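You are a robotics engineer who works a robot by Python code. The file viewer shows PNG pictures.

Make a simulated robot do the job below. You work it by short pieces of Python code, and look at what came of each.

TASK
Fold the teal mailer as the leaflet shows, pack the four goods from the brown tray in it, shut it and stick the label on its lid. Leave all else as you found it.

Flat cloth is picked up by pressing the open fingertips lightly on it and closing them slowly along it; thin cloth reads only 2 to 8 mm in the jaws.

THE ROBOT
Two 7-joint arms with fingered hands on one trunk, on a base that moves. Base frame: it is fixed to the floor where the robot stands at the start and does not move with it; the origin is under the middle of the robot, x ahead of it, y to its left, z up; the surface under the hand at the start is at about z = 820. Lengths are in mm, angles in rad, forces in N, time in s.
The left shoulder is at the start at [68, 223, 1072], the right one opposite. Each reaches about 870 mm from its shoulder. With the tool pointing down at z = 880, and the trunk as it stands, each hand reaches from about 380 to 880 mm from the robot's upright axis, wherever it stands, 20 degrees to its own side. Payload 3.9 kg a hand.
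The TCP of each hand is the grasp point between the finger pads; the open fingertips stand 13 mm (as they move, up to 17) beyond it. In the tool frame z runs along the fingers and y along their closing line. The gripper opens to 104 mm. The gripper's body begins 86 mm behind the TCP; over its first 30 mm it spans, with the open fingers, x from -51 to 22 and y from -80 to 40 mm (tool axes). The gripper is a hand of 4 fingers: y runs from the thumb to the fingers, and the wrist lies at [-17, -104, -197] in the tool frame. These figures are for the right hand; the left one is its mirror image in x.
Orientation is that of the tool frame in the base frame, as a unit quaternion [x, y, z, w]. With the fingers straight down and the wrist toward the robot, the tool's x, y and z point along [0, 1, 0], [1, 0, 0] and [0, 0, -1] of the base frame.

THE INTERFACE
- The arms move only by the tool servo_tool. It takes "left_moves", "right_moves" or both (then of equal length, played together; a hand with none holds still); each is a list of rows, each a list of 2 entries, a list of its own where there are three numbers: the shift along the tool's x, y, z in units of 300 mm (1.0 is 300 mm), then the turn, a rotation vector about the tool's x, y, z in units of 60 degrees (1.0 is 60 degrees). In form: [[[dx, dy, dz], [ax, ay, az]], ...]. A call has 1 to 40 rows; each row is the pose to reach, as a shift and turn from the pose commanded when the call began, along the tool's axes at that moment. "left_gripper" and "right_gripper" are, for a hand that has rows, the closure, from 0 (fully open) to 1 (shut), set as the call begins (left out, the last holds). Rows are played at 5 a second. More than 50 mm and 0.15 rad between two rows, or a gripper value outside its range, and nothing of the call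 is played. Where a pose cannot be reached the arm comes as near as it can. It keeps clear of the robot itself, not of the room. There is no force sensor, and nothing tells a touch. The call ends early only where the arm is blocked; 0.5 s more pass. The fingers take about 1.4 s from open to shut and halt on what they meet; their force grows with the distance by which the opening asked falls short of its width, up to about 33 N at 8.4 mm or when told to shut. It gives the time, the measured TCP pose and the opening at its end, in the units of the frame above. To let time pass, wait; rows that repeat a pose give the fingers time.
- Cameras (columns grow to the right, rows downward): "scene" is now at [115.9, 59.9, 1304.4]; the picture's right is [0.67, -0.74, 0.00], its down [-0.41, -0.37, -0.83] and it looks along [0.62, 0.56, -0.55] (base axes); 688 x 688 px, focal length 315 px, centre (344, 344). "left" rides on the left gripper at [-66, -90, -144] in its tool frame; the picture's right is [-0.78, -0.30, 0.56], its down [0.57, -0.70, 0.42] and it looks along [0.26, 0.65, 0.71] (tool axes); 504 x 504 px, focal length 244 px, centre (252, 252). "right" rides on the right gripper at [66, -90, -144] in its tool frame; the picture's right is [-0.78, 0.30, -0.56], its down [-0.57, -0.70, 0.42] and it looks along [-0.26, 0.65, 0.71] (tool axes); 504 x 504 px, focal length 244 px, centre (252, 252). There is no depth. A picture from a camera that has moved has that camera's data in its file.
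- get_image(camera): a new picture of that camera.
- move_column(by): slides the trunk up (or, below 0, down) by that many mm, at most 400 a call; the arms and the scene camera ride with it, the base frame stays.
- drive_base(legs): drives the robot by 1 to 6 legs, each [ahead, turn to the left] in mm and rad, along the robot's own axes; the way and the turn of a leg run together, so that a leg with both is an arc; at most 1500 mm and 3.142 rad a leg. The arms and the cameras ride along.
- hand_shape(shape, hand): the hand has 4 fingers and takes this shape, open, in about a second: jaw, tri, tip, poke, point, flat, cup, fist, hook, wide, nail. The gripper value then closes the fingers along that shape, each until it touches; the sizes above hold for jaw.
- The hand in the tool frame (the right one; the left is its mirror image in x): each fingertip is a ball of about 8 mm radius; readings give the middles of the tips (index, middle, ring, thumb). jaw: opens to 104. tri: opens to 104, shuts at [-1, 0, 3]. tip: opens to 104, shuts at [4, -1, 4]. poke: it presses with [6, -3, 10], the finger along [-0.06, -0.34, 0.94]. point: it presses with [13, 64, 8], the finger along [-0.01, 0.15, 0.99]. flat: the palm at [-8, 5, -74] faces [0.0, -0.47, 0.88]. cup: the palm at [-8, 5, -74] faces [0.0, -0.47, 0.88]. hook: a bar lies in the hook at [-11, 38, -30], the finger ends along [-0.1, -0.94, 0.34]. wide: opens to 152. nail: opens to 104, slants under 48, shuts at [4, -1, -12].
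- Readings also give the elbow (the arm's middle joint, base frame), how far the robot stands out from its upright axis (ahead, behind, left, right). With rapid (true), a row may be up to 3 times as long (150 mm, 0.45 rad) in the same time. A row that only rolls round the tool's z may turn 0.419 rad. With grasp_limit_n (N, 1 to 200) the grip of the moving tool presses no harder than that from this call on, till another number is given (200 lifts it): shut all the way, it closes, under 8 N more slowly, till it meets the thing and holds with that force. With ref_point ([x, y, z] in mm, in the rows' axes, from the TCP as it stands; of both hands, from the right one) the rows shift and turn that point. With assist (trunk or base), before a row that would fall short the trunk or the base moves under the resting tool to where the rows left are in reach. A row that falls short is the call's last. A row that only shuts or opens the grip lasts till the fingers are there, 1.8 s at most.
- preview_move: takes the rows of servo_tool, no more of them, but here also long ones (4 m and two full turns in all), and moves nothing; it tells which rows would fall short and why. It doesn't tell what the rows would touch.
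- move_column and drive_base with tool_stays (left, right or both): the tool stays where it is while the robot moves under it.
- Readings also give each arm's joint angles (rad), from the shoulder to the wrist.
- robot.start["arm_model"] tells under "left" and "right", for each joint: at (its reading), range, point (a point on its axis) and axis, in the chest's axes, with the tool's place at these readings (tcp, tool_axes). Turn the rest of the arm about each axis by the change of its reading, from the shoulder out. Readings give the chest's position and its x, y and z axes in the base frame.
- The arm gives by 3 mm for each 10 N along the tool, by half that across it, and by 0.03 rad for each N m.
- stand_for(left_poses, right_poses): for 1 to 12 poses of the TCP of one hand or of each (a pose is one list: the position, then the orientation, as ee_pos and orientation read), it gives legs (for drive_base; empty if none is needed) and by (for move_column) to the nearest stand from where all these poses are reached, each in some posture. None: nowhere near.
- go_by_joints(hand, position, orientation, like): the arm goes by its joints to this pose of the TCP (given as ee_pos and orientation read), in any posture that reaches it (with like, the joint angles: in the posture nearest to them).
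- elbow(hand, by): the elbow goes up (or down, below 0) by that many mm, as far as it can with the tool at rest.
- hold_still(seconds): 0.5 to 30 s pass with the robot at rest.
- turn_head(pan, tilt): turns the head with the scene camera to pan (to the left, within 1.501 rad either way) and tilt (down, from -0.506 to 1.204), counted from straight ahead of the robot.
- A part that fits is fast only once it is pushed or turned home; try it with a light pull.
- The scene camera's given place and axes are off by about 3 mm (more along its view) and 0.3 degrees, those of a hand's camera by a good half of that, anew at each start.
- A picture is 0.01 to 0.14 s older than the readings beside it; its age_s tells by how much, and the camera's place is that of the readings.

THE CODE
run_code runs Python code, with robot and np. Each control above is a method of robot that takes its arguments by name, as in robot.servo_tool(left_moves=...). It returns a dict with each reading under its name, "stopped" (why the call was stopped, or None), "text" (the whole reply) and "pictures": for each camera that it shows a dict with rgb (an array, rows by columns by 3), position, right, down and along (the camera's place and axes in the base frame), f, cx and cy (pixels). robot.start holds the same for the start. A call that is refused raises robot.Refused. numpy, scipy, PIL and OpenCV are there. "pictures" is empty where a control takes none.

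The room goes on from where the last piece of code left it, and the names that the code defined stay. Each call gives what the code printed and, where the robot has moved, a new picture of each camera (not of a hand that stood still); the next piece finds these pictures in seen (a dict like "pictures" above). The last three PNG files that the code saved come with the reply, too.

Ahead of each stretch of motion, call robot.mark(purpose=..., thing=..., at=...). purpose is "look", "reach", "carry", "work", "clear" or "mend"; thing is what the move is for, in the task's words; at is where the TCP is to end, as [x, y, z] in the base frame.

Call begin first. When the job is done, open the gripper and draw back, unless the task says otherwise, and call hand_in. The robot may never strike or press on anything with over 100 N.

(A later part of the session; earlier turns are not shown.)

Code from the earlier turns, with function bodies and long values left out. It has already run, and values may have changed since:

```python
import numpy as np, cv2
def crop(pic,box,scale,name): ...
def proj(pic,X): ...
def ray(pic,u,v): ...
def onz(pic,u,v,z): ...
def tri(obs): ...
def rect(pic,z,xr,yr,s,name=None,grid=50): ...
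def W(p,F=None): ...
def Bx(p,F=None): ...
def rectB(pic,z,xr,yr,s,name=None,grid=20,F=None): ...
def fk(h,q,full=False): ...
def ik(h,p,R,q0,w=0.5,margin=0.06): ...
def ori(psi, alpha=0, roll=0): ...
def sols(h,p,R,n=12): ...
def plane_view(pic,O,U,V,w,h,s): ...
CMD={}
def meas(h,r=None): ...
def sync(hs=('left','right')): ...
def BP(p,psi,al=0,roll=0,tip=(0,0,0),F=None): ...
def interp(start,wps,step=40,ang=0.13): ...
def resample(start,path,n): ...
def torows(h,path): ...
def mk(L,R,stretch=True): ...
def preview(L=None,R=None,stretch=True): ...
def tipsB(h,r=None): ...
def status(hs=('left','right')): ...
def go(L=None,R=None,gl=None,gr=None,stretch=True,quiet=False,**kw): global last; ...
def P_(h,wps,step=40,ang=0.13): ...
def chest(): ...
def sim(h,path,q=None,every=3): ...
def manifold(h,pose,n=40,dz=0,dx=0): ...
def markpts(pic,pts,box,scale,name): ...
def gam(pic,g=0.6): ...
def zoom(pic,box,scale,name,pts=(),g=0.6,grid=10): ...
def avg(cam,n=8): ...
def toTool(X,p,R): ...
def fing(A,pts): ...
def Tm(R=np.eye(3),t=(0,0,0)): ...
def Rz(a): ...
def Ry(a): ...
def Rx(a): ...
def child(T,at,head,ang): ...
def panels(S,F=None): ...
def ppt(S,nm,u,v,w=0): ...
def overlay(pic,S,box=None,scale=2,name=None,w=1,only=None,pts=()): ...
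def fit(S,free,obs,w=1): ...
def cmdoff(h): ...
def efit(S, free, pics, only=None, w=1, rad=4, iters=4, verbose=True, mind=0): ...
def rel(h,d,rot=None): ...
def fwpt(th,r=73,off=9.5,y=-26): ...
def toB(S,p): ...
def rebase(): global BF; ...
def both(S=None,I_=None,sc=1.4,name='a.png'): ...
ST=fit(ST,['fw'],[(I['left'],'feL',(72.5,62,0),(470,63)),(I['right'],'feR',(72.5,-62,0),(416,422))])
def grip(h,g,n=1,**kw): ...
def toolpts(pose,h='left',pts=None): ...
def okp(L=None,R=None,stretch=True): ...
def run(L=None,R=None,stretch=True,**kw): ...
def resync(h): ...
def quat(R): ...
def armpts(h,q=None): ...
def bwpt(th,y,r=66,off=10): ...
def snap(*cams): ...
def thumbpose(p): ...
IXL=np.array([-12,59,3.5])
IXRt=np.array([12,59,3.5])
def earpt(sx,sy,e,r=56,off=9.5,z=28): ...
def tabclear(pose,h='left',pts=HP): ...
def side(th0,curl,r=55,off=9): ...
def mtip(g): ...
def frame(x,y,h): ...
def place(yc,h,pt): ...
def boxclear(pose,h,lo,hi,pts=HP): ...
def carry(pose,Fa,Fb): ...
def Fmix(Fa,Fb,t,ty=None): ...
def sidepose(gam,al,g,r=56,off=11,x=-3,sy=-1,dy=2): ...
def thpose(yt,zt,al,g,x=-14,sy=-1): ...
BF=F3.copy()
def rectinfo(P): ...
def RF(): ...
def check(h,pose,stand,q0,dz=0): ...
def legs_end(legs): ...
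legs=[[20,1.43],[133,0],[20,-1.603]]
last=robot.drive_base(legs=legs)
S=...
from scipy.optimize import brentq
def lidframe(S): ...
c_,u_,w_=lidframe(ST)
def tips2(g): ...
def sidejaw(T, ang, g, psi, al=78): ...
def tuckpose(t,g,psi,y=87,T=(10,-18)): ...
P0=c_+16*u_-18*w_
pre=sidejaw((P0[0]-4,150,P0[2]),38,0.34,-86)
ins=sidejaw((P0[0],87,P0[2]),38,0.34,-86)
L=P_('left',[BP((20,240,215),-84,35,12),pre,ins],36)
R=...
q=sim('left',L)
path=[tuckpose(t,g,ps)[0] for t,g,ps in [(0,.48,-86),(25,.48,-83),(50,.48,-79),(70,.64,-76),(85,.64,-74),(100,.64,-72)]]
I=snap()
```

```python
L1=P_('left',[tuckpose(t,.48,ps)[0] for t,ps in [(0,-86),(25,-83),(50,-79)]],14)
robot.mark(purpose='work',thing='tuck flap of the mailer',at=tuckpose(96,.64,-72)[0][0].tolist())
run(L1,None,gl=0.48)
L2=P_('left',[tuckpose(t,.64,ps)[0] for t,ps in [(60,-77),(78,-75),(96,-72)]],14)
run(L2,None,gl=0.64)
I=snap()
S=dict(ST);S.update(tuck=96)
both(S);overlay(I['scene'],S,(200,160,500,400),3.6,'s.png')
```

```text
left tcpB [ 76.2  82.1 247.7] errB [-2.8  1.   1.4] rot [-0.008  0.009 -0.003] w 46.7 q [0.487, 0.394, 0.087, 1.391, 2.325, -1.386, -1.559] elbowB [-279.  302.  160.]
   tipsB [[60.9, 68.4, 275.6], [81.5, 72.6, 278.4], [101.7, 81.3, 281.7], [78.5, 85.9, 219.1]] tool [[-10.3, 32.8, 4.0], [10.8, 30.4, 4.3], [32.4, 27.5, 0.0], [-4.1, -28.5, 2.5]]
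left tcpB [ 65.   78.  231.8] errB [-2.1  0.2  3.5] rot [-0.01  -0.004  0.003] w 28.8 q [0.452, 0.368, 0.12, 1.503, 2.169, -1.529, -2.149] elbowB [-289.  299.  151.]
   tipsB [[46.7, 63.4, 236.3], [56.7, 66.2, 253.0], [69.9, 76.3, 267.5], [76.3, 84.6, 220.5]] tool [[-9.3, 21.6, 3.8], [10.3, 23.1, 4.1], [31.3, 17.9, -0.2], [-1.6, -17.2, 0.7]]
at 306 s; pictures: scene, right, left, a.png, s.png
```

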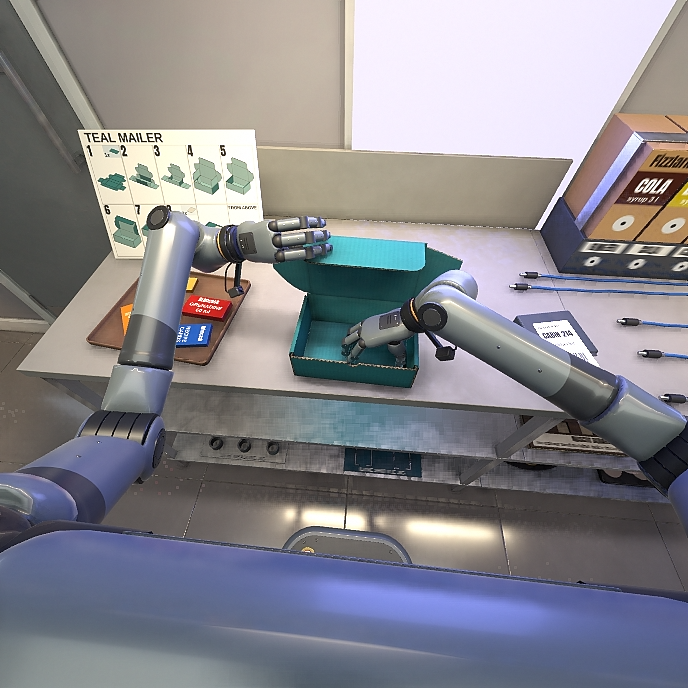

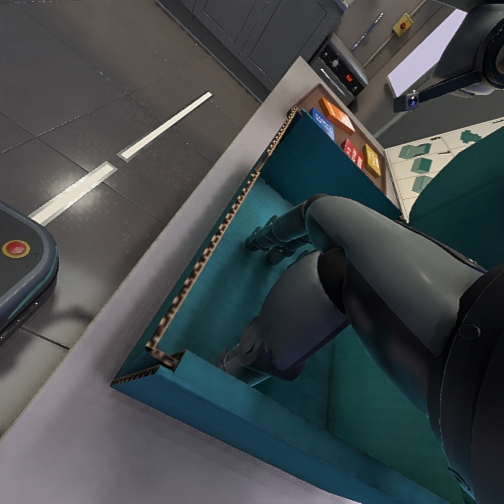

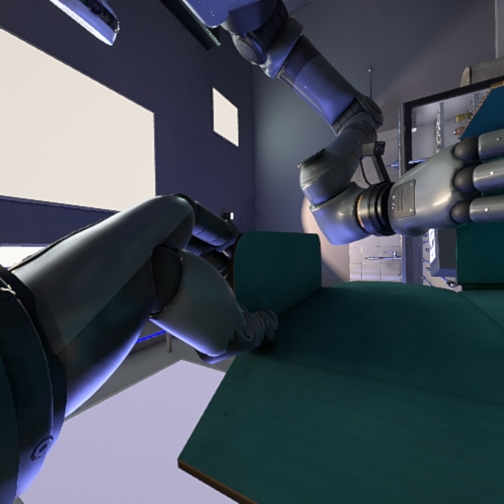

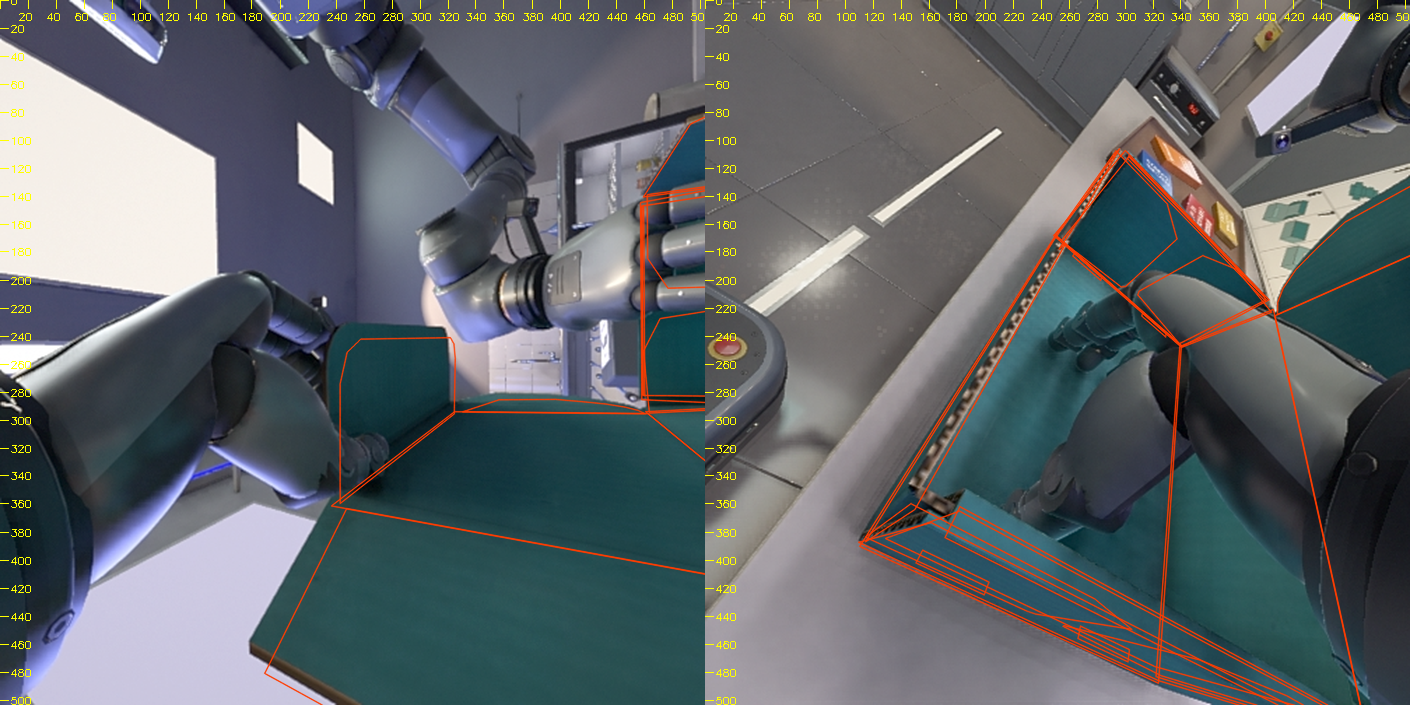

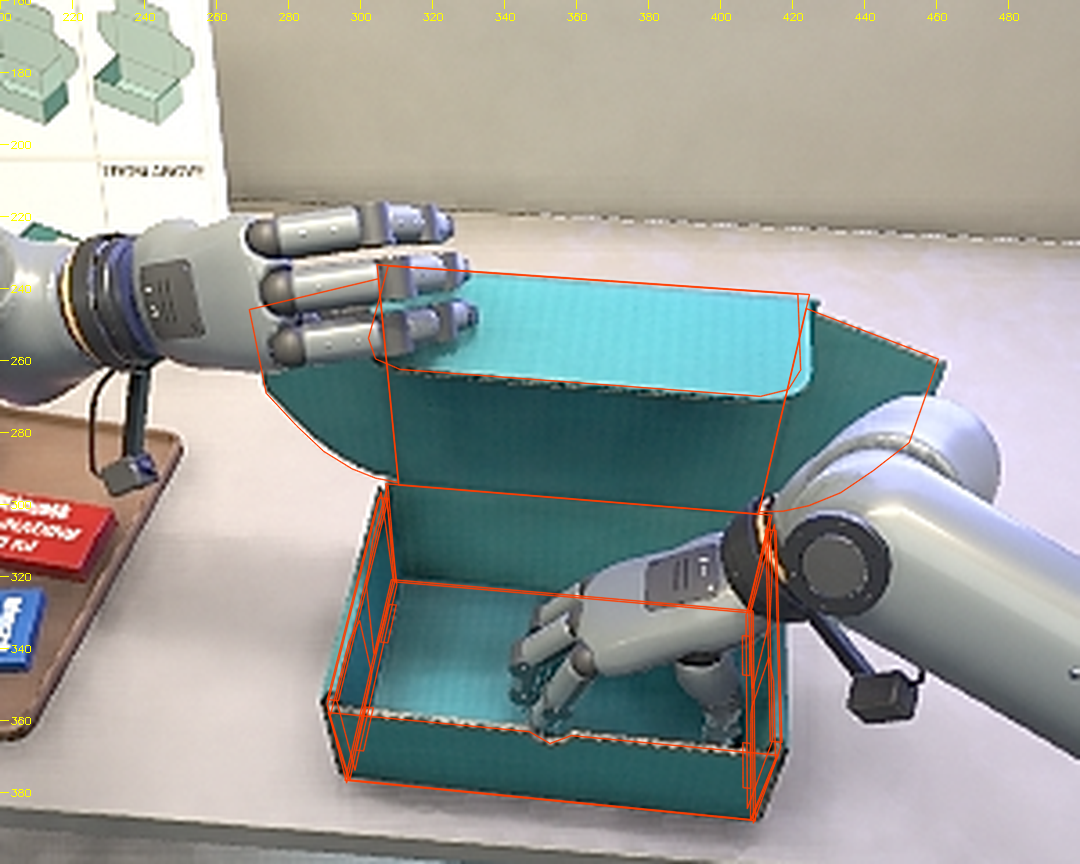

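```python
S=dict(ST);S.update(tuck=90,lid=7)
S=efit(S,['lid','tuck'],[I['scene'],I['left']],only=['tuck','dR'],rad=6)
S=efit(S,['lid','tuck'],[I['scene'],I['left']],only=['tuck','dR'],rad=3)
overlay(I['left'],S,(160,190,400,400),4.2,'z.png',only=['tuck','lid','dR'])
```

```text
{'lid': 7.6, 'tuck': 86.9} n 79 med 0.8
{'lid': 7.6, 'tuck': 87.0} n 72 med 0.69
at 306 s; pictures: z.png
```

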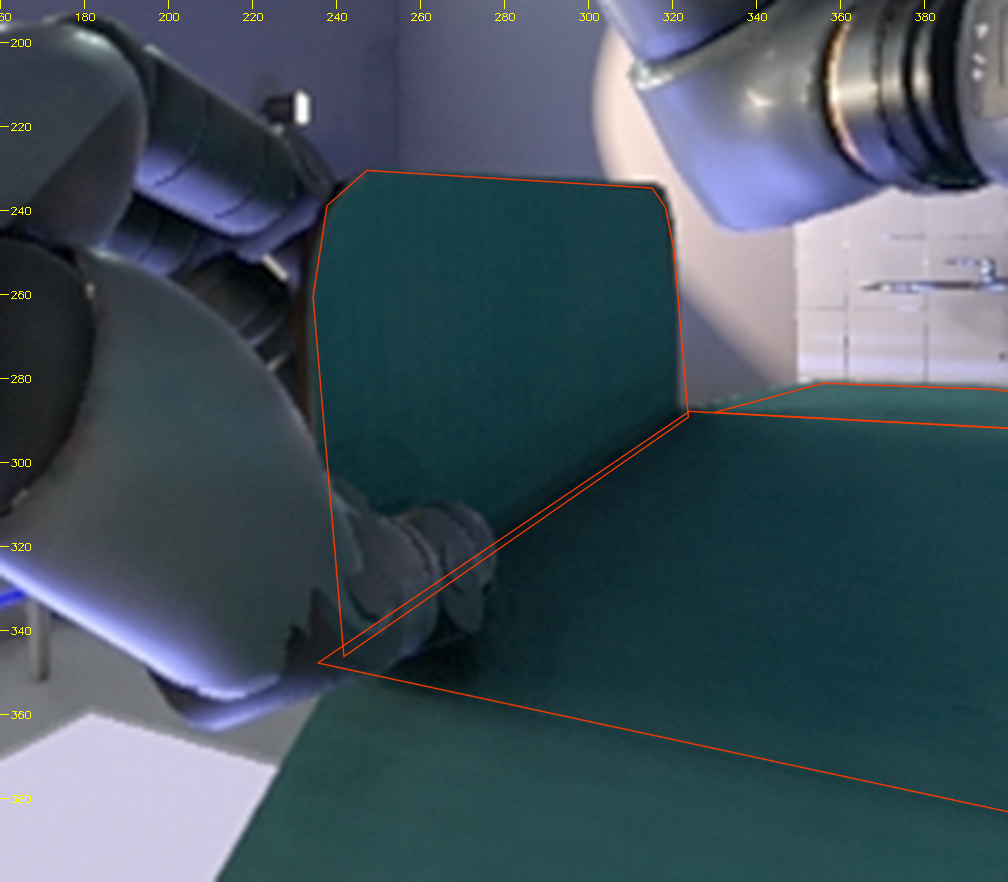

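```python
robot.mark(purpose='work',thing='tuck flap of the mailer',at=rel('left',(0,0,-12))[0].tolist())
run([rel('left',(1,0,-7)),rel('left',(2,0,-12))],None)
I=snap()
S=efit(dict(S,tuck=100),['lid','tuck'],[I['scene'],I['left']],only=['tuck','dR'],rad=5)
overlay(I['left'],S,(160,190,400,400),4.2,'z.png',only=['tuck','lid','dR'])
def flappt(sy,e,a=55,b=66,off=9.5,S=None):
    c,u,w=lidframe(S or ST);t=np.radians(e);Y=np.array([0,sy,0.])
    return c+(b-149)*w+109.5*Y+a*(np.cos(t)*Y+np.sin(t)*u)+off*(-np.cos(t)*u+np.sin(t)*Y)
wl=[sidejaw((84,88,208),-40,0.4,-76),sidejaw((81,95,208),-12,0.1,-80),sidejaw((78,160,208),5,0.0,-84),sidejaw((80,215,205),14,0.0,-84,70),BP((122,178,235),-84,36,6,tip=IXL),BP((116,168,175),-82,12,0,tip=IXL),BP(flappt(1,-12),-82,5,tip=IXL)]
L=P_('left',wl,34);print(len(L))
print([[Bx(p+R_@v).round().tolist() for v in tips2(0)] for p,R_ in L]);sim('left',L)
```

```text
left tcpB [ 66.5  78.5 222.1] errB [-2.5  0.7  5.8] rot [-0.009 -0.003  0.   ] w 30.0 q [0.452, 0.36, 0.119, 1.471, 2.162, -1.545, -2.178] elbowB [-289.  297.  151.]
   tipsB [[47.0, 63.3, 228.7], [58.2, 66.7, 243.3], [71.5, 76.7, 257.8], [80.5, 85.0, 210.0]] tool [[-8.4, 23.9, 3.6], [10.3, 23.1, 4.1], [31.3, 17.9, -0.2], [-0.8, -19.5, 2.1]]
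{'lid': 5.9, 'tuck': 102.0} n 70 med 0.75
23
[[[106.0, 100.0, 184.0], [24.0, 48.0, 255.0]], [[101.0, 97.0, 188.0], [25.0, 49.0, 268.0]], [[94.0, 95.0, 191.0], [26.0, 51.0, 281.0]], [[92.0, 95.0, 193.0], [34.0, 55.0, 291.0]], [[89.0, 96.0, 196.0], [42.0, 59.0, 300.0]], [[85.0, 96.0, 199.0], [50.0, 62.0, 309.0]], [[82.0, 96.0, 203.0], [58.0, 66.0, 317.0]], [[80.0, 117.0, 204.0], [68.0, 89.0, 321.0]], [[79.0, 139.0, 206.0], [78.0, 112.0, 323.0]], [[78.0, 160.0, 208.0], [88.0, 135.0, 325.0]], [[79.0, 188.0, 206.0], [98.0, 155.0, 321.0]], [[80.0, 215.0, 205.0], [108.0, 176.0, 316.0]], [[89.0, 226.0, 197.0], [110.0, 175.0, 304.0]], [[97.0, 237.0, 189.0], [112.0, 174.0, 292.0]], [[106.0, 247.0, 183.0], [114.0, 174.0, 278.0]], [[114.0, 257.0, 177.0], [117.0, 175.0, 265.0]], [[123.0, 267.0, 172.0], [120.0, 175.0, 250.0]], [[131.0, 276.0, 167.0], [123.0, 177.0, 235.0]], [[126.0, 279.0, 162.0], [122.0, 174.0, 221.0]], [[121.0, 282.0, 158.0], [120.0, 171.0, 206.0]], [[116.0, 284.0, 154.0], [119.0, 169.0, 190.0]], [[112.0, 285.0, 151.0], [117.0, 167.0, 175.0]], [[109.0, 280.0, 136.0], [114.0, 160.0, 145.0]]]
0 e 0.0 [ 0.46  0.36  0.11  1.46  2.19 -1.53 -2.08] elb [-289.  297.  153.] wr [ 60. 299. 196.]
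3 e 0.0 [ 0.47  0.38  0.11  1.45  2.28 -1.45 -1.76] elb [-288.  302.  156.] wr [ 61. 298. 200.]
6 e 0.0 [ 0.48  0.42  0.09  1.44  2.34 -1.34 -1.44] elb [-286.  310.  161.] wr [ 63. 300. 204.]
9 e 0.0 [ 0.53  0.53  0.12  1.27  2.42 -1.39 -1.15] elb [-277.  337.  184.] wr [ 73. 365. 203.]
12 e 0.0 [ 0.66  0.67  0.06  1.09  2.32 -1.52 -1.06] elb [-254.  364.  229.] wr [ 92. 427. 239.]
15 e 0.0 [ 0.78  0.73 -0.04  1.02  2.13 -1.6  -1.24] elb [-234.  367.  261.] wr [111. 435. 279.]
18 e 0.0 [ 0.81  0.78 -0.17  1.11  1.94 -1.57 -1.29] elb [-232.  374.  274.] wr [116. 417. 314.]
21 e 0.0 [ 0.83  0.83 -0.33  1.25  1.75 -1.54 -1.09] elb [-232.  379.  282.] wr [117. 371. 337.]
22 e 0.0 [ 0.83  0.82 -0.41  1.3   1.66 -1.52 -1.04] elb [-231.  376.  280.] wr [117. 344. 331.]
at 308 s; pictures: scene, left, z.png
```

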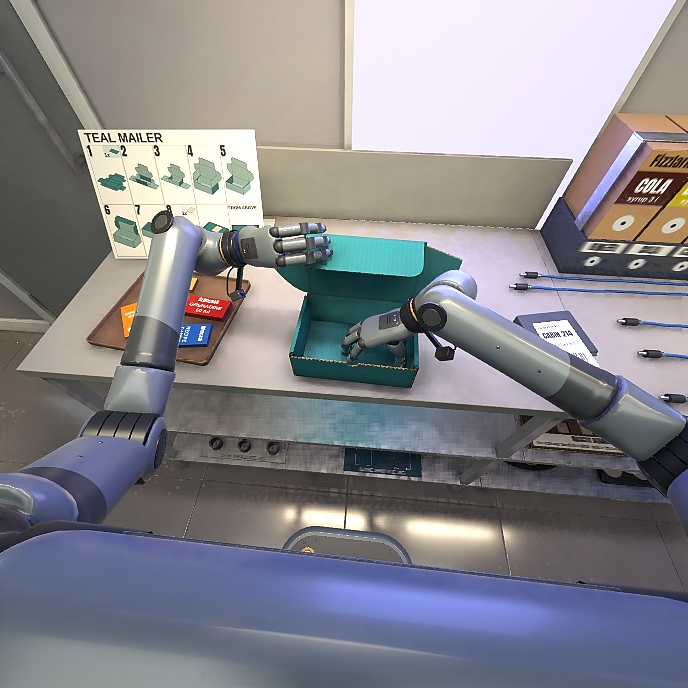

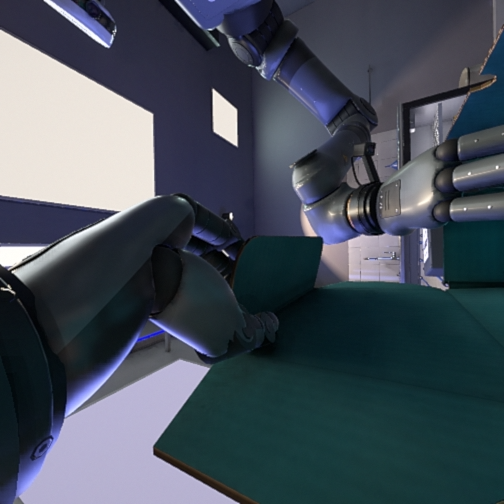

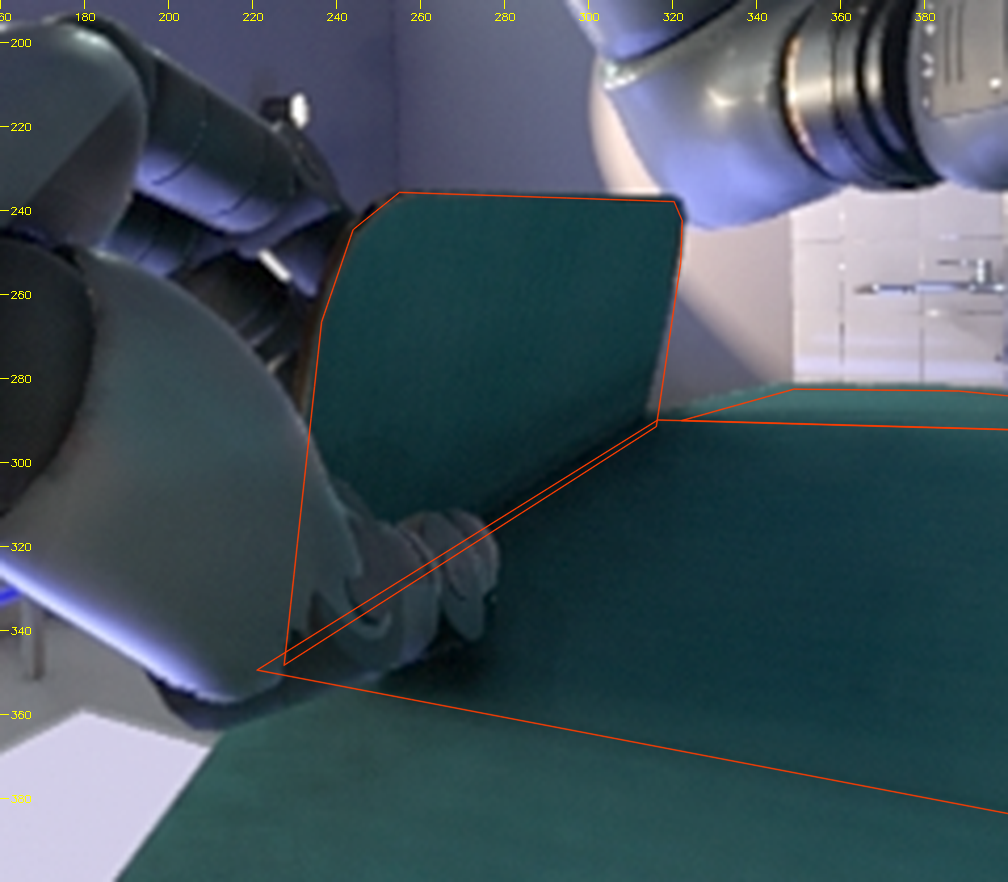

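```python
wl=[sidejaw((76,90,214),-40,0.4,-76),sidejaw((72,97,212),-12,0.1,-80),sidejaw((74,160,210),5,0.0,-84),sidejaw((80,215,205),14,0.0,-84,70),BP((124,178,235),-84,36,6,tip=IXL),BP((119,168,175),-82,12,0,tip=IXL),BP(flappt(1,-14,a=58),-82,5,tip=IXL)]
L=P_('left',wl,36,0.145)
robot.mark(purpose='reach',thing='left dust flap of the mailer',at=L[-1][0].tolist())
run(L,None,gl=0.0)
I=snap()
S=efit(dict(ST,tuck=57,lid=6),['lid','tuck','dL'],[I['scene'],I['left']],only=['tuck','dR','dL'],rad=6)
S=efit(S,['lid','tuck','dL'],[I['scene'],I['left']],only=['tuck','dR','dL'],rad=3)
both(S);overlay(I['scene'],S,(200,160,500,400),3.6,'s.png')
```

```text
left tcpB [118.5 224.  143.7] errB [-0.9  0.4 -0.2] rot [-0.002 -0.005 -0.   ] w 101.3 q [0.834, 0.82, -0.405, 1.295, 1.66, -1.517, -1.049] elbowB [-228.  375.  279.]
   tipsB [[114.7, 164.4, 145.6], [137.6, 166.1, 145.7], [162.5, 169.5, 148.6], [109.9, 283.4, 137.5]] tool [[-12.1, 58.5, 3.3], [10.8, 60.0, 3.5], [36.0, 60.3, 0.7], [-0.3, -60.3, 0.8]]
{'lid': 1.8, 'tuck': 67.3, 'dL': -4.4} n 73 med 0.94
{'lid': -0.5, 'tuck': 71.9, 'dL': -3.7} n 90 med 0.44
at 314 s; pictures: scene, left, a.png, s.png
```

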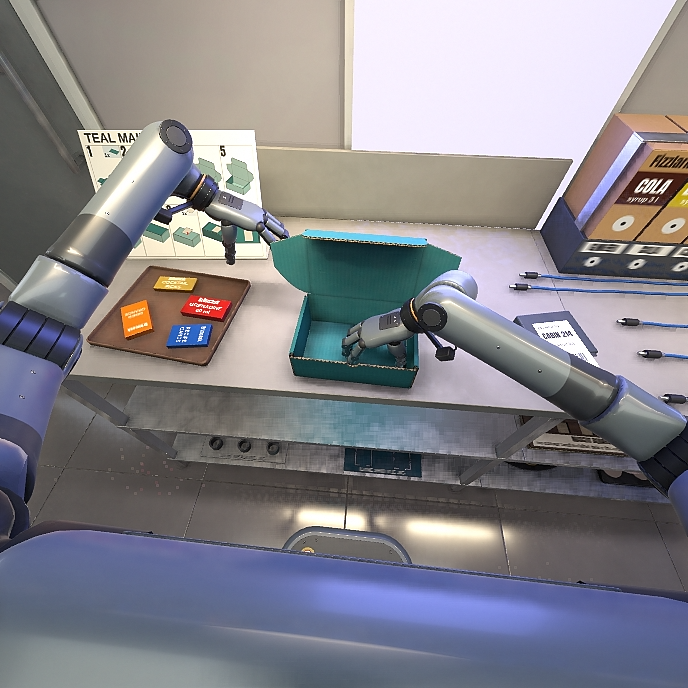

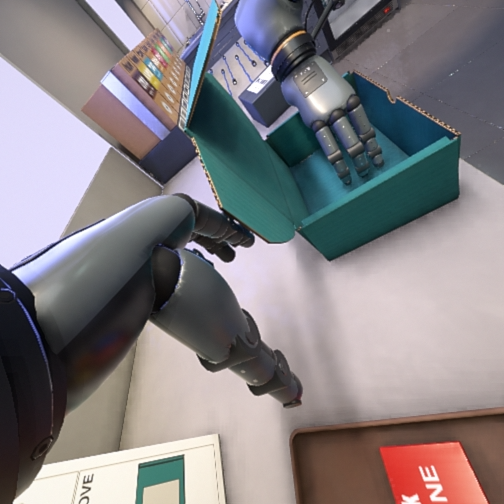

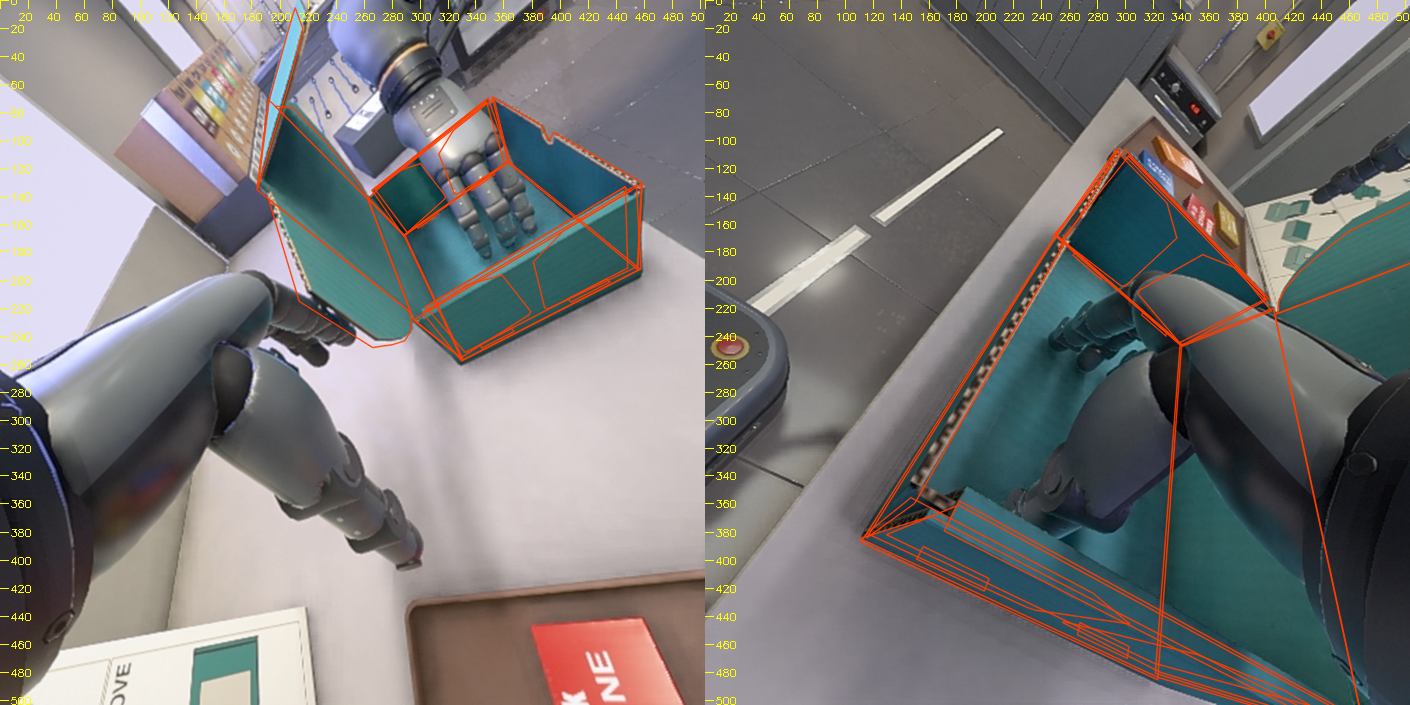

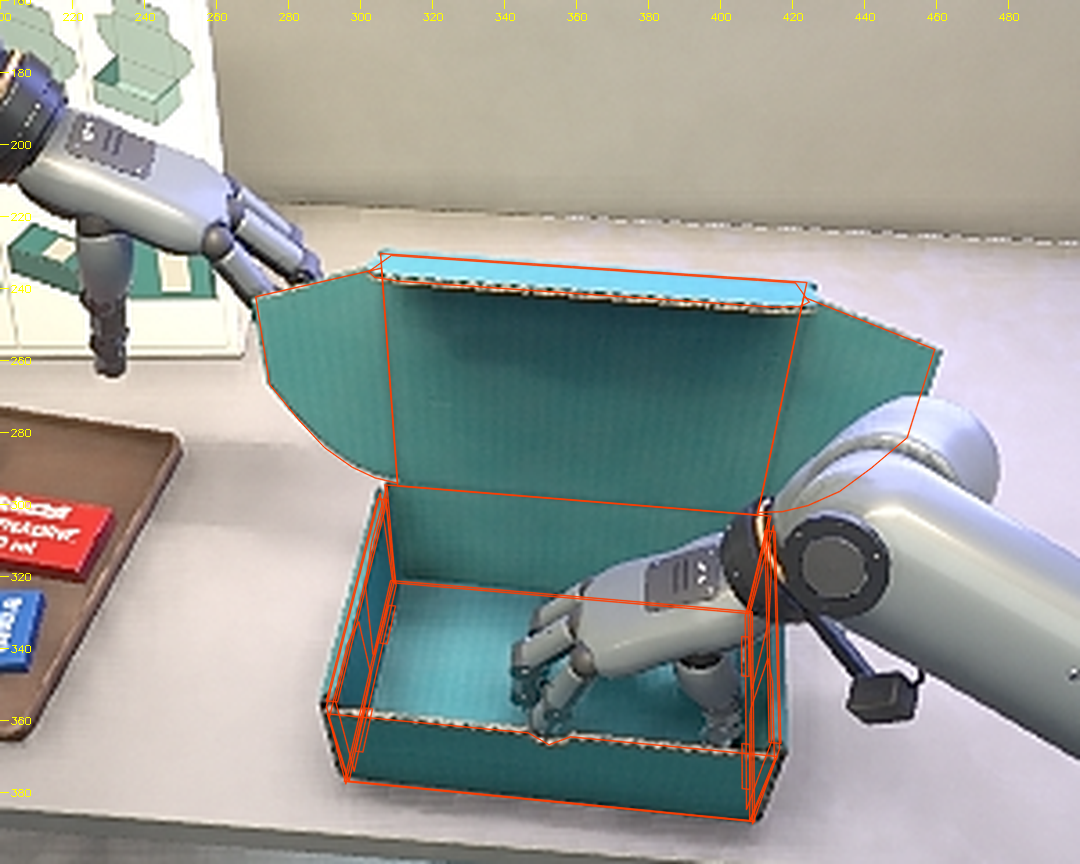

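```python
ST.update(lid=0,tuck=72,dL=0)
def flappose(sy,e,a=56,S=None,b=64):
    return BP(flappt(sy,e,a,b,S=S),-sy*np.interp(e,[0,60,100,135,160],[82,66,50,34,30]),5,tip=IXL*[sy,1,1])
Sf=dict(ST,lid=5)
L=P_('left',[flappose(1,e,S=Sf if e<100 else ST) for e in (0,18,36,54,72,90,106,120,133)],30)
sim('left',L)
robot.mark(purpose='work',thing='left dust flap of the mailer',at=L[-1][0].tolist())
run(L,None)
I=snap()
S=dict(ST,dL=130,lid=-4)
both(S);overlay(I['scene'],S,(200,160,500,400),3.6,'s.png')
```

```text
0 e 0.0 [ 0.78  0.85 -0.39  1.38  1.67 -1.51 -1.02] elb [-242.  387.  275.] wr [105. 348. 330.]
3 e 0.0 [ 0.46  1.   -0.27  1.87  1.57 -1.3  -0.61] elb [-318.  432.  254.] wr [ 10. 328. 332.]
6 e 0.0 [ 0.33  0.98 -0.32  2.2   1.15 -1.18 -0.  ] elb [-346.  433.  234.] wr [-60. 255. 337.]
8 e 0.0 [ 0.35  0.89 -0.44  2.26  0.82 -1.24  0.34] elb [-336.  414.  214.] wr [-81. 205. 336.]
left tcpB [  7.  121.2 149.8] errB [-1.7 -0.8  0.2] rot [-0.004  0.002  0.004] w 103.9 q [0.386, 0.976, -0.483, 2.272, 0.855, -1.182, 0.391] elbowB [-333.  428.  234.]
   tipsB [[50.4, 74.8, 153.0], [62.6, 95.9, 151.5], [77.0, 116.6, 154.2], [-42.5, 155.0, 143.7]] tool [[-13.5, 62.1, 2.3], [10.8, 60.0, 3.5], [36.0, 60.3, 0.7], [-0.3, -60.3, 0.8]]
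at 316 s; pictures: scene, left, a.png, s.png
```

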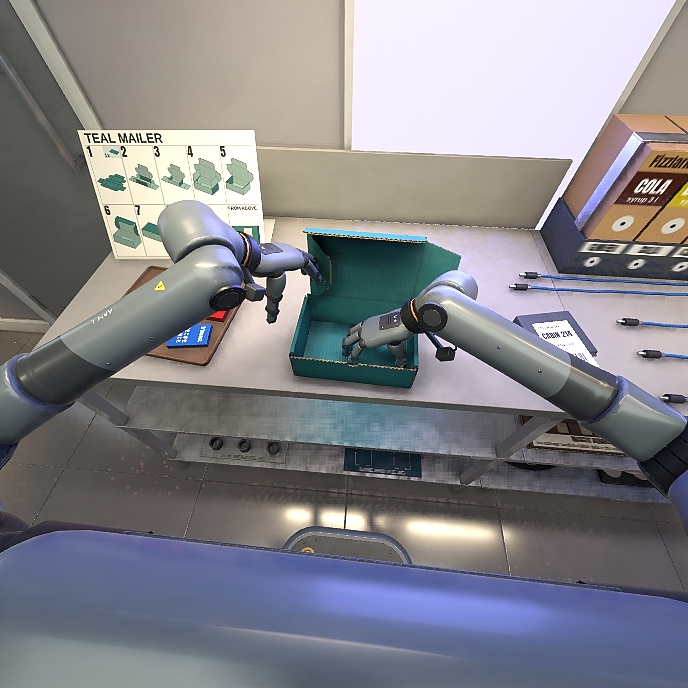

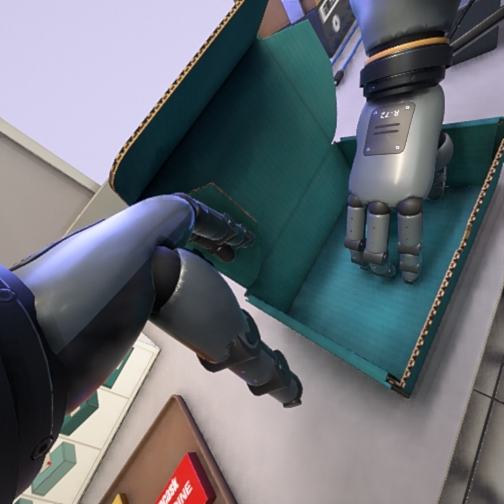

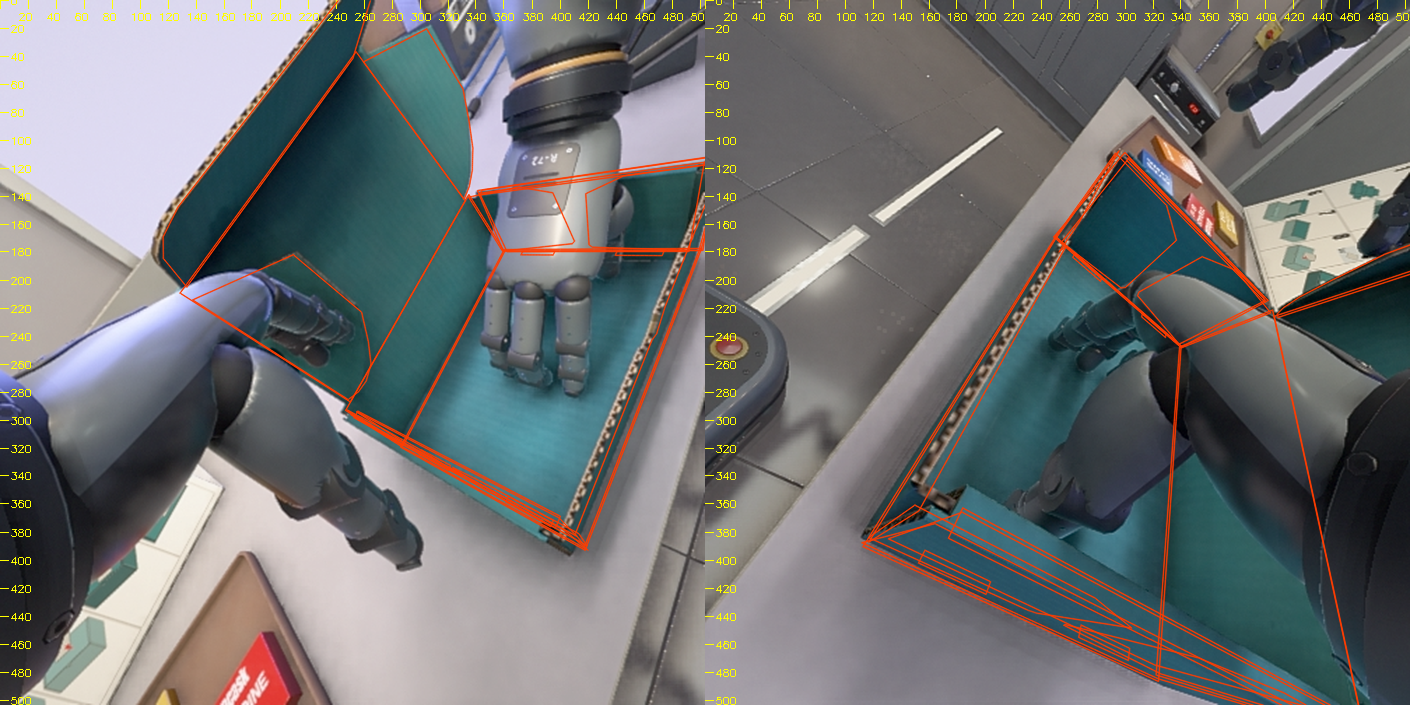

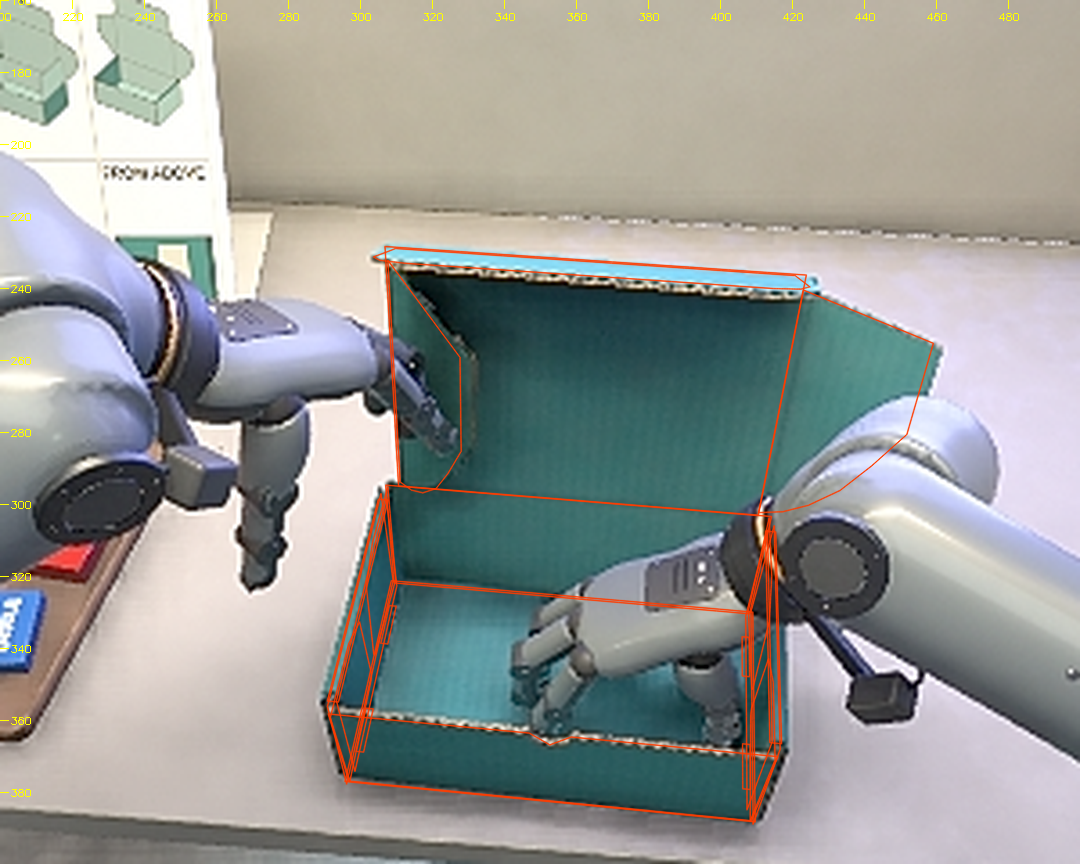

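```python
ST.update(dL=91,lid=-1)
resync('right')
wl=[flappose(1,112),BP((18,118,150),-46,4,tip=IXL),BP((-25,110,140),-62,2,tip=IXL),BP((-40,42,118),-84,0),BP((-36,42,60),-88,0.5),BP((-36,42,20),-88,0.5),BP((-36,42,10),-88,0.5)]
L=P_('left',wl,30)
wr=[BP((-40,16,60),90,0,tip=IXRt),BP((-40,0,112),90,1,tip=IXRt),BP((-25,-130,135),88,4,tip=IXRt),BP((12,-204,146),86,5,tip=IXRt),BP((70,-213,146),84,5,tip=IXRt),BP((112,-208,146),82,5,tip=IXRt),BP(flappt(-1,-12,57,64),82,5,tip=IXRt)]
R=[CMD['right']]+P_('right',wr,38)
print(len(L),len(R));sim('left',L);sim('right',R)
Ls=resample(CMD['left'],L,len(R))
print([(Bx(a[0]+a[1]@IXL)[1].round(),Bx(b[0]+b[1]@IXRt)[1].round()) for a,b in zip(Ls,R)])
robot.mark(purpose='reach',thing='right dust flap of the mailer',at=R[-1][0].tolist())
run(L,R,gl=0.08,gr=0.0)
I=snap()
both();overlay(I['scene'],ST,(200,160,560,400),3,'s.png')
```

```text
17 18
0 e 0.0 [ 0.37  1.01 -0.44  2.25  0.98 -1.15  0.25] elb [-339.  435.  242.] wr [-73. 225. 337.]
3 e 0.0 [ 0.25  1.11 -0.29  2.28  1.18 -1.12  0.05] elb [-370.  455.  257.] wr [-84. 265. 338.]
6 e 0.0 [ 0.25  1.13 -0.26  2.27  1.42 -1.18 -0.27] elb [-372.  458.  264.] wr [-79. 274. 334.]
9 e 0.0 [ 0.47  0.97 -0.49  2.2   1.38 -1.26 -0.35] elb [-314.  423.  243.] wr [-52. 200. 322.]
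12 e 0.0 [ 0.58  0.82 -0.66  2.06  1.36 -1.27 -0.5 ] elb [-281.  387.  225.] wr [-29. 148. 285.]
15 e 0.0 [ 0.52  0.77 -0.74  1.94  1.31 -1.18 -0.65] elb [-291.  377.  206.] wr [-23. 149. 216.]
16 e 0.0 [ 0.51  0.76 -0.75  1.93  1.3  -1.17 -0.66] elb [-293.  376.  203.] wr [-23. 149. 206.]
0 e 0.0 [ 0.62  0.75 -0.88  1.89  1.3  -1.08 -0.61] elb [-259. -401.  215.] wr [ -14. -148.  202.]
3 e 0.0 [ 0.69  0.83 -0.76  2.    1.42 -1.21 -0.52] elb [-247. -416.  245.] wr [ -11. -157.  285.]
6 e 0.0 [ 0.61  1.   -0.57  2.04  1.62 -1.25 -0.64] elb [-278. -457.  267.] wr [  -7. -238.  316.]
9 e 0.0 [ 0.51  1.12 -0.39  1.93  1.81 -1.32 -0.85] elb [-309. -484.  285.] wr [   8. -334.  326.]
12 e 0.0 [ 0.61  1.08 -0.39  1.66  1.84 -1.41 -0.99] elb [-286. -474.  290.] wr [  54. -391.  331.]
15 e 0.0 [ 0.82  0.93 -0.48  1.34  1.76 -1.45 -1.05] elb [-233. -433.  295.] wr [ 115. -391.  331.]
17 e 0.0 [ 0.85  0.87 -0.52  1.36  1.72 -1.4  -0.98] elb [-221. -417.  290.] wr [ 123. -346.  326.]
[(np.float64(87.0), np.float64(19.0)), (np.float64(96.0), np.float64(17.0)), (np.float64(106.0), np.float64(16.0)), (np.float64(116.0), np.float64(8.0)), (np.float64(116.0), np.float64(-0.0)), (np.float64(113.0), np.float64(-32.0)), (np.float64(111.0), np.float64(-65.0)), (np.float64(95.0), np.float64(-97.0)), (np.float64(71.0), np.float64(-130.0)), (np.float64(46.0), np.float64(-155.0)), (np.float64(22.0), np.float64(-179.0)), (np.float64(-1.0), np.float64(-204.0)), (np.float64(-18.0), np.float64(-208.0)), (np.float64(-18.0), np.float64(-213.0)), (np.float64(-17.0), np.float64(-210.0)), (np.float64(-17.0), np.float64(-208.0)), (np.float64(-17.0), np.float64(-186.0)), (np.float64(-17.0), np.float64(-163.0))]
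left tcpB [-35.5  42.6  15. ] errB [0.5 0.6 5. ] rot [-0.015 -0.005  0.004] w 94.9 q [0.522, 0.782, -0.757, 1.939, 1.321, -1.143, -0.66] elbowB [-294.  380.  206.]
   tipsB [[-44.9, -13.2, 12.4], [-22.2, -11.5, 13.3], [0.5, -12.4, 15.0], [-37.8, 99.9, 11.1]] tool [[-11.6, 55.3, 3.9], [11.2, 54.5, 3.1], [33.8, 56.3, 1.5], [-0.1, -57.5, 2.5]]
right tcpB [ 124.6 -220.5  138.7] errB [ 1.7  2.9 -0.7] rot [-0.009  0.007  0.004] w 97.4 q [0.862, 0.85, -0.522, 1.347, 1.702, -1.417, -0.972] elbowB [-220. -416.  288.]
   tipsB [[120.3, -160.5, 140.5], [144.0, -162.1, 139.2], [167.9, -166.4, 142.7], [116.5, -279.8, 132.1]] tool [[12.4, 58.8, 2.9], [-11.3, 60.4, 4.1], [-35.6, 59.6, 0.4], [0.0, -60.2, 1.9]]
at 322 s; pictures: scene, right, left, a.png, s.png
```

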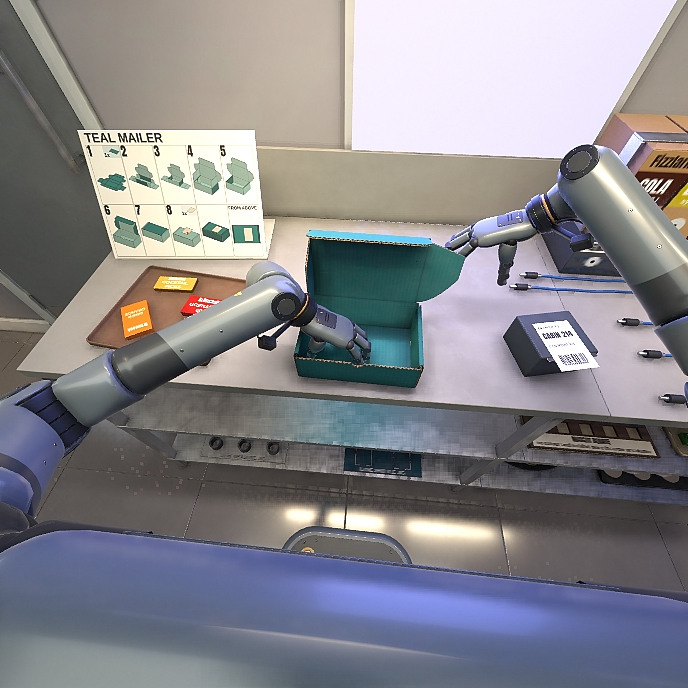

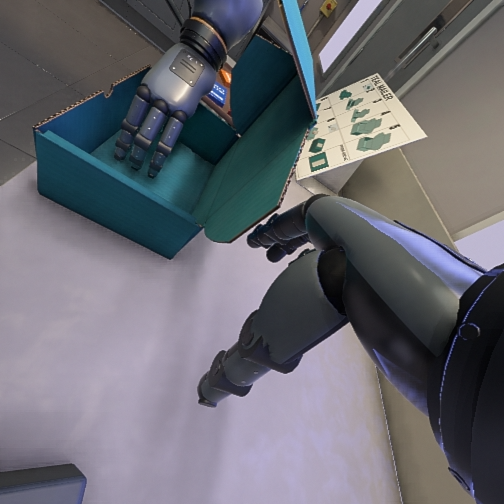

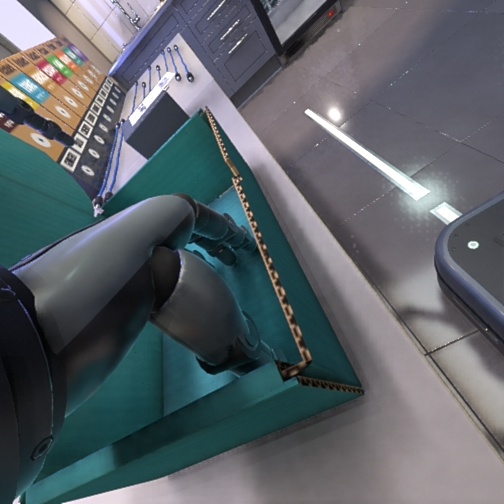

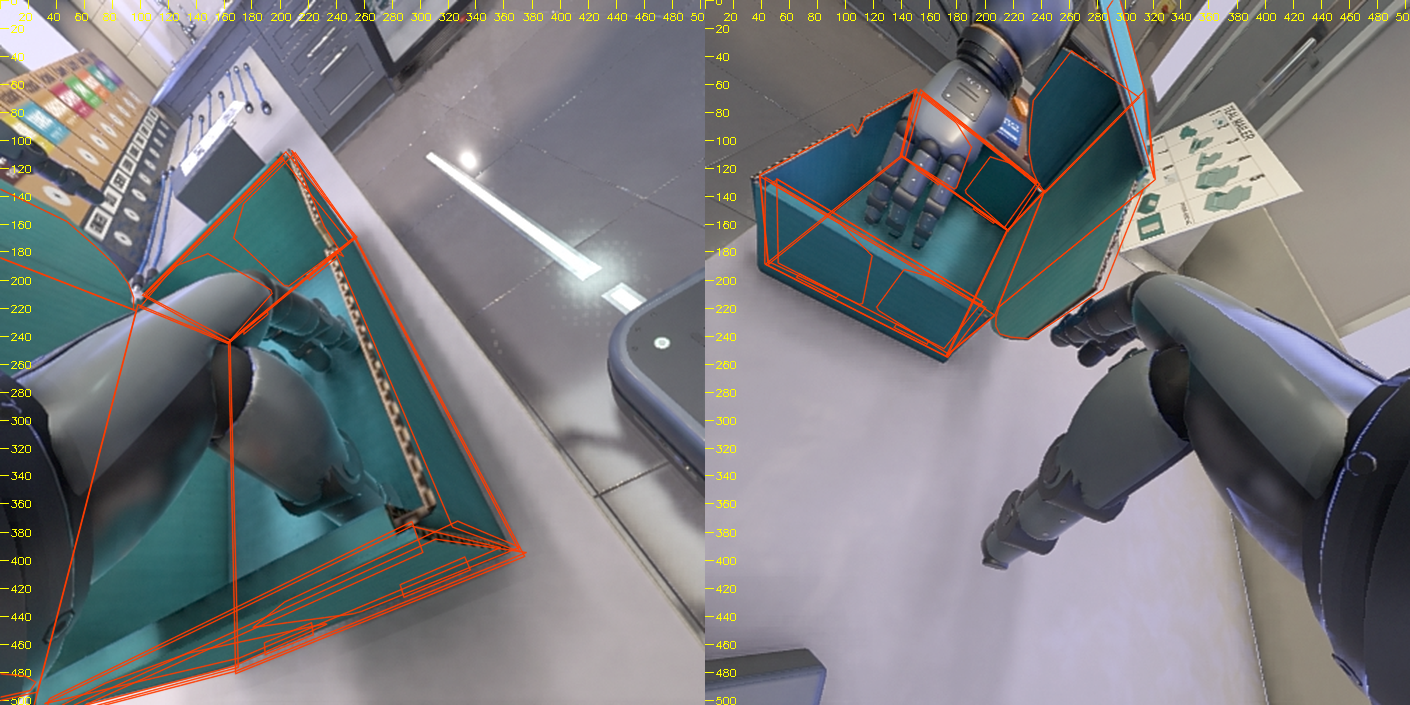

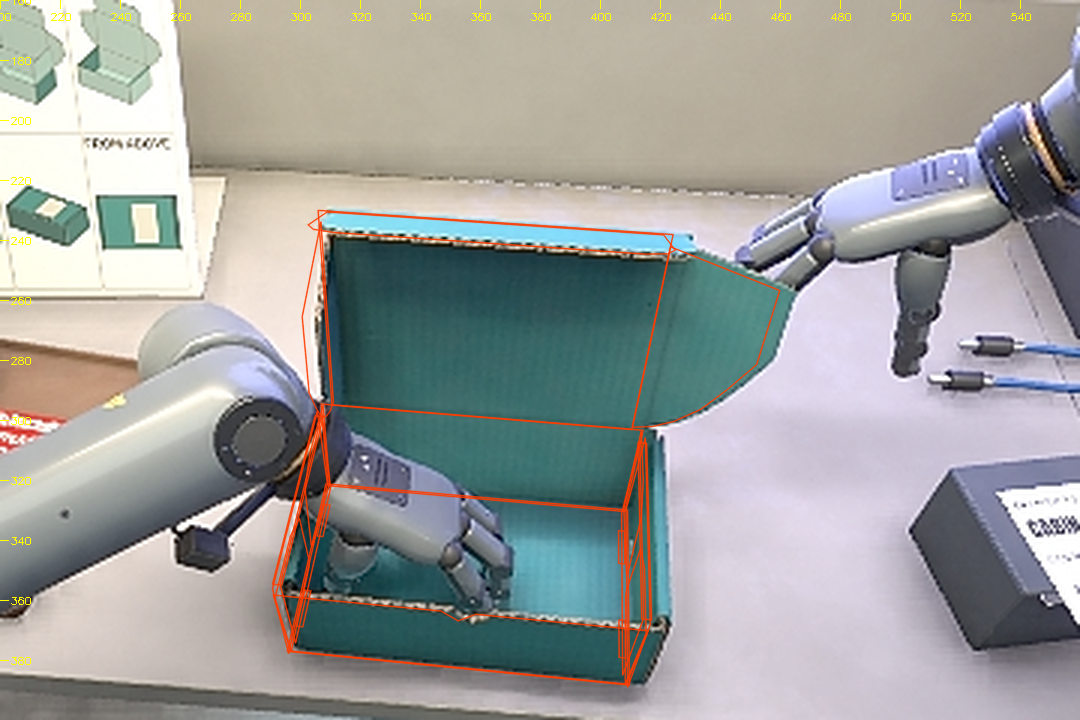

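```python
S=efit(dict(ST,y=-6),['x','y','th','lid'],[I['scene'],I['right']],only=['tuck','dR','base','fw','lid'],rad=5)
S=efit(S,['x','y','th','lid','dL'],[I['scene'],I['right']],only=['tuck','dR','dL','base','fw','lid'],rad=3)
ST.update(S);rebase();resync('right')
Sf=dict(ST,lid=ST['lid']+4)
R=P_('right',[flappose(-1,e,S=Sf if e<100 else ST) for e in (0,18,36,54,72,90,106,119,131)],30)
robot.mark(purpose='work',thing='right dust flap of the mailer',at=R[-1][0].tolist())
run(None,R)
I=snap()
S=dict(ST,dR=133,lid=-3)
both(S);overlay(I['scene'],S,(200,160,560,400),3,'s.png')
```

```text
{'x': 2.2, 'y': -8.8, 'th': 0.1, 'lid': 0.1} n 206 med 0.76
{'x': 2.4, 'y': -8.5, 'th': -0.2, 'lid': 0.1, 'dL': 93.3} n 215 med 0.49
right tcpB [   7.5 -122.2  149.8] errB [-0.7  2.   0.2] rot [ 0.004  0.003 -0.   ] w 103.8 q [0.496, 1.056, -0.621, 2.285, 0.838, -1.121, 0.527] elbowB [-304. -464.  260.]
   tipsB [[48.0, -77.7, 152.1], [63.2, -95.9, 150.9], [76.5, -116.3, 154.4], [-41.0, -157.2, 142.6]] tool [[12.4, 58.8, 2.9], [-11.3, 60.4, 4.1], [-35.6, 59.6, 0.4], [0.0, -60.2, 1.9]]
at 327 s; pictures: scene, right, left, a.png, s.png
```

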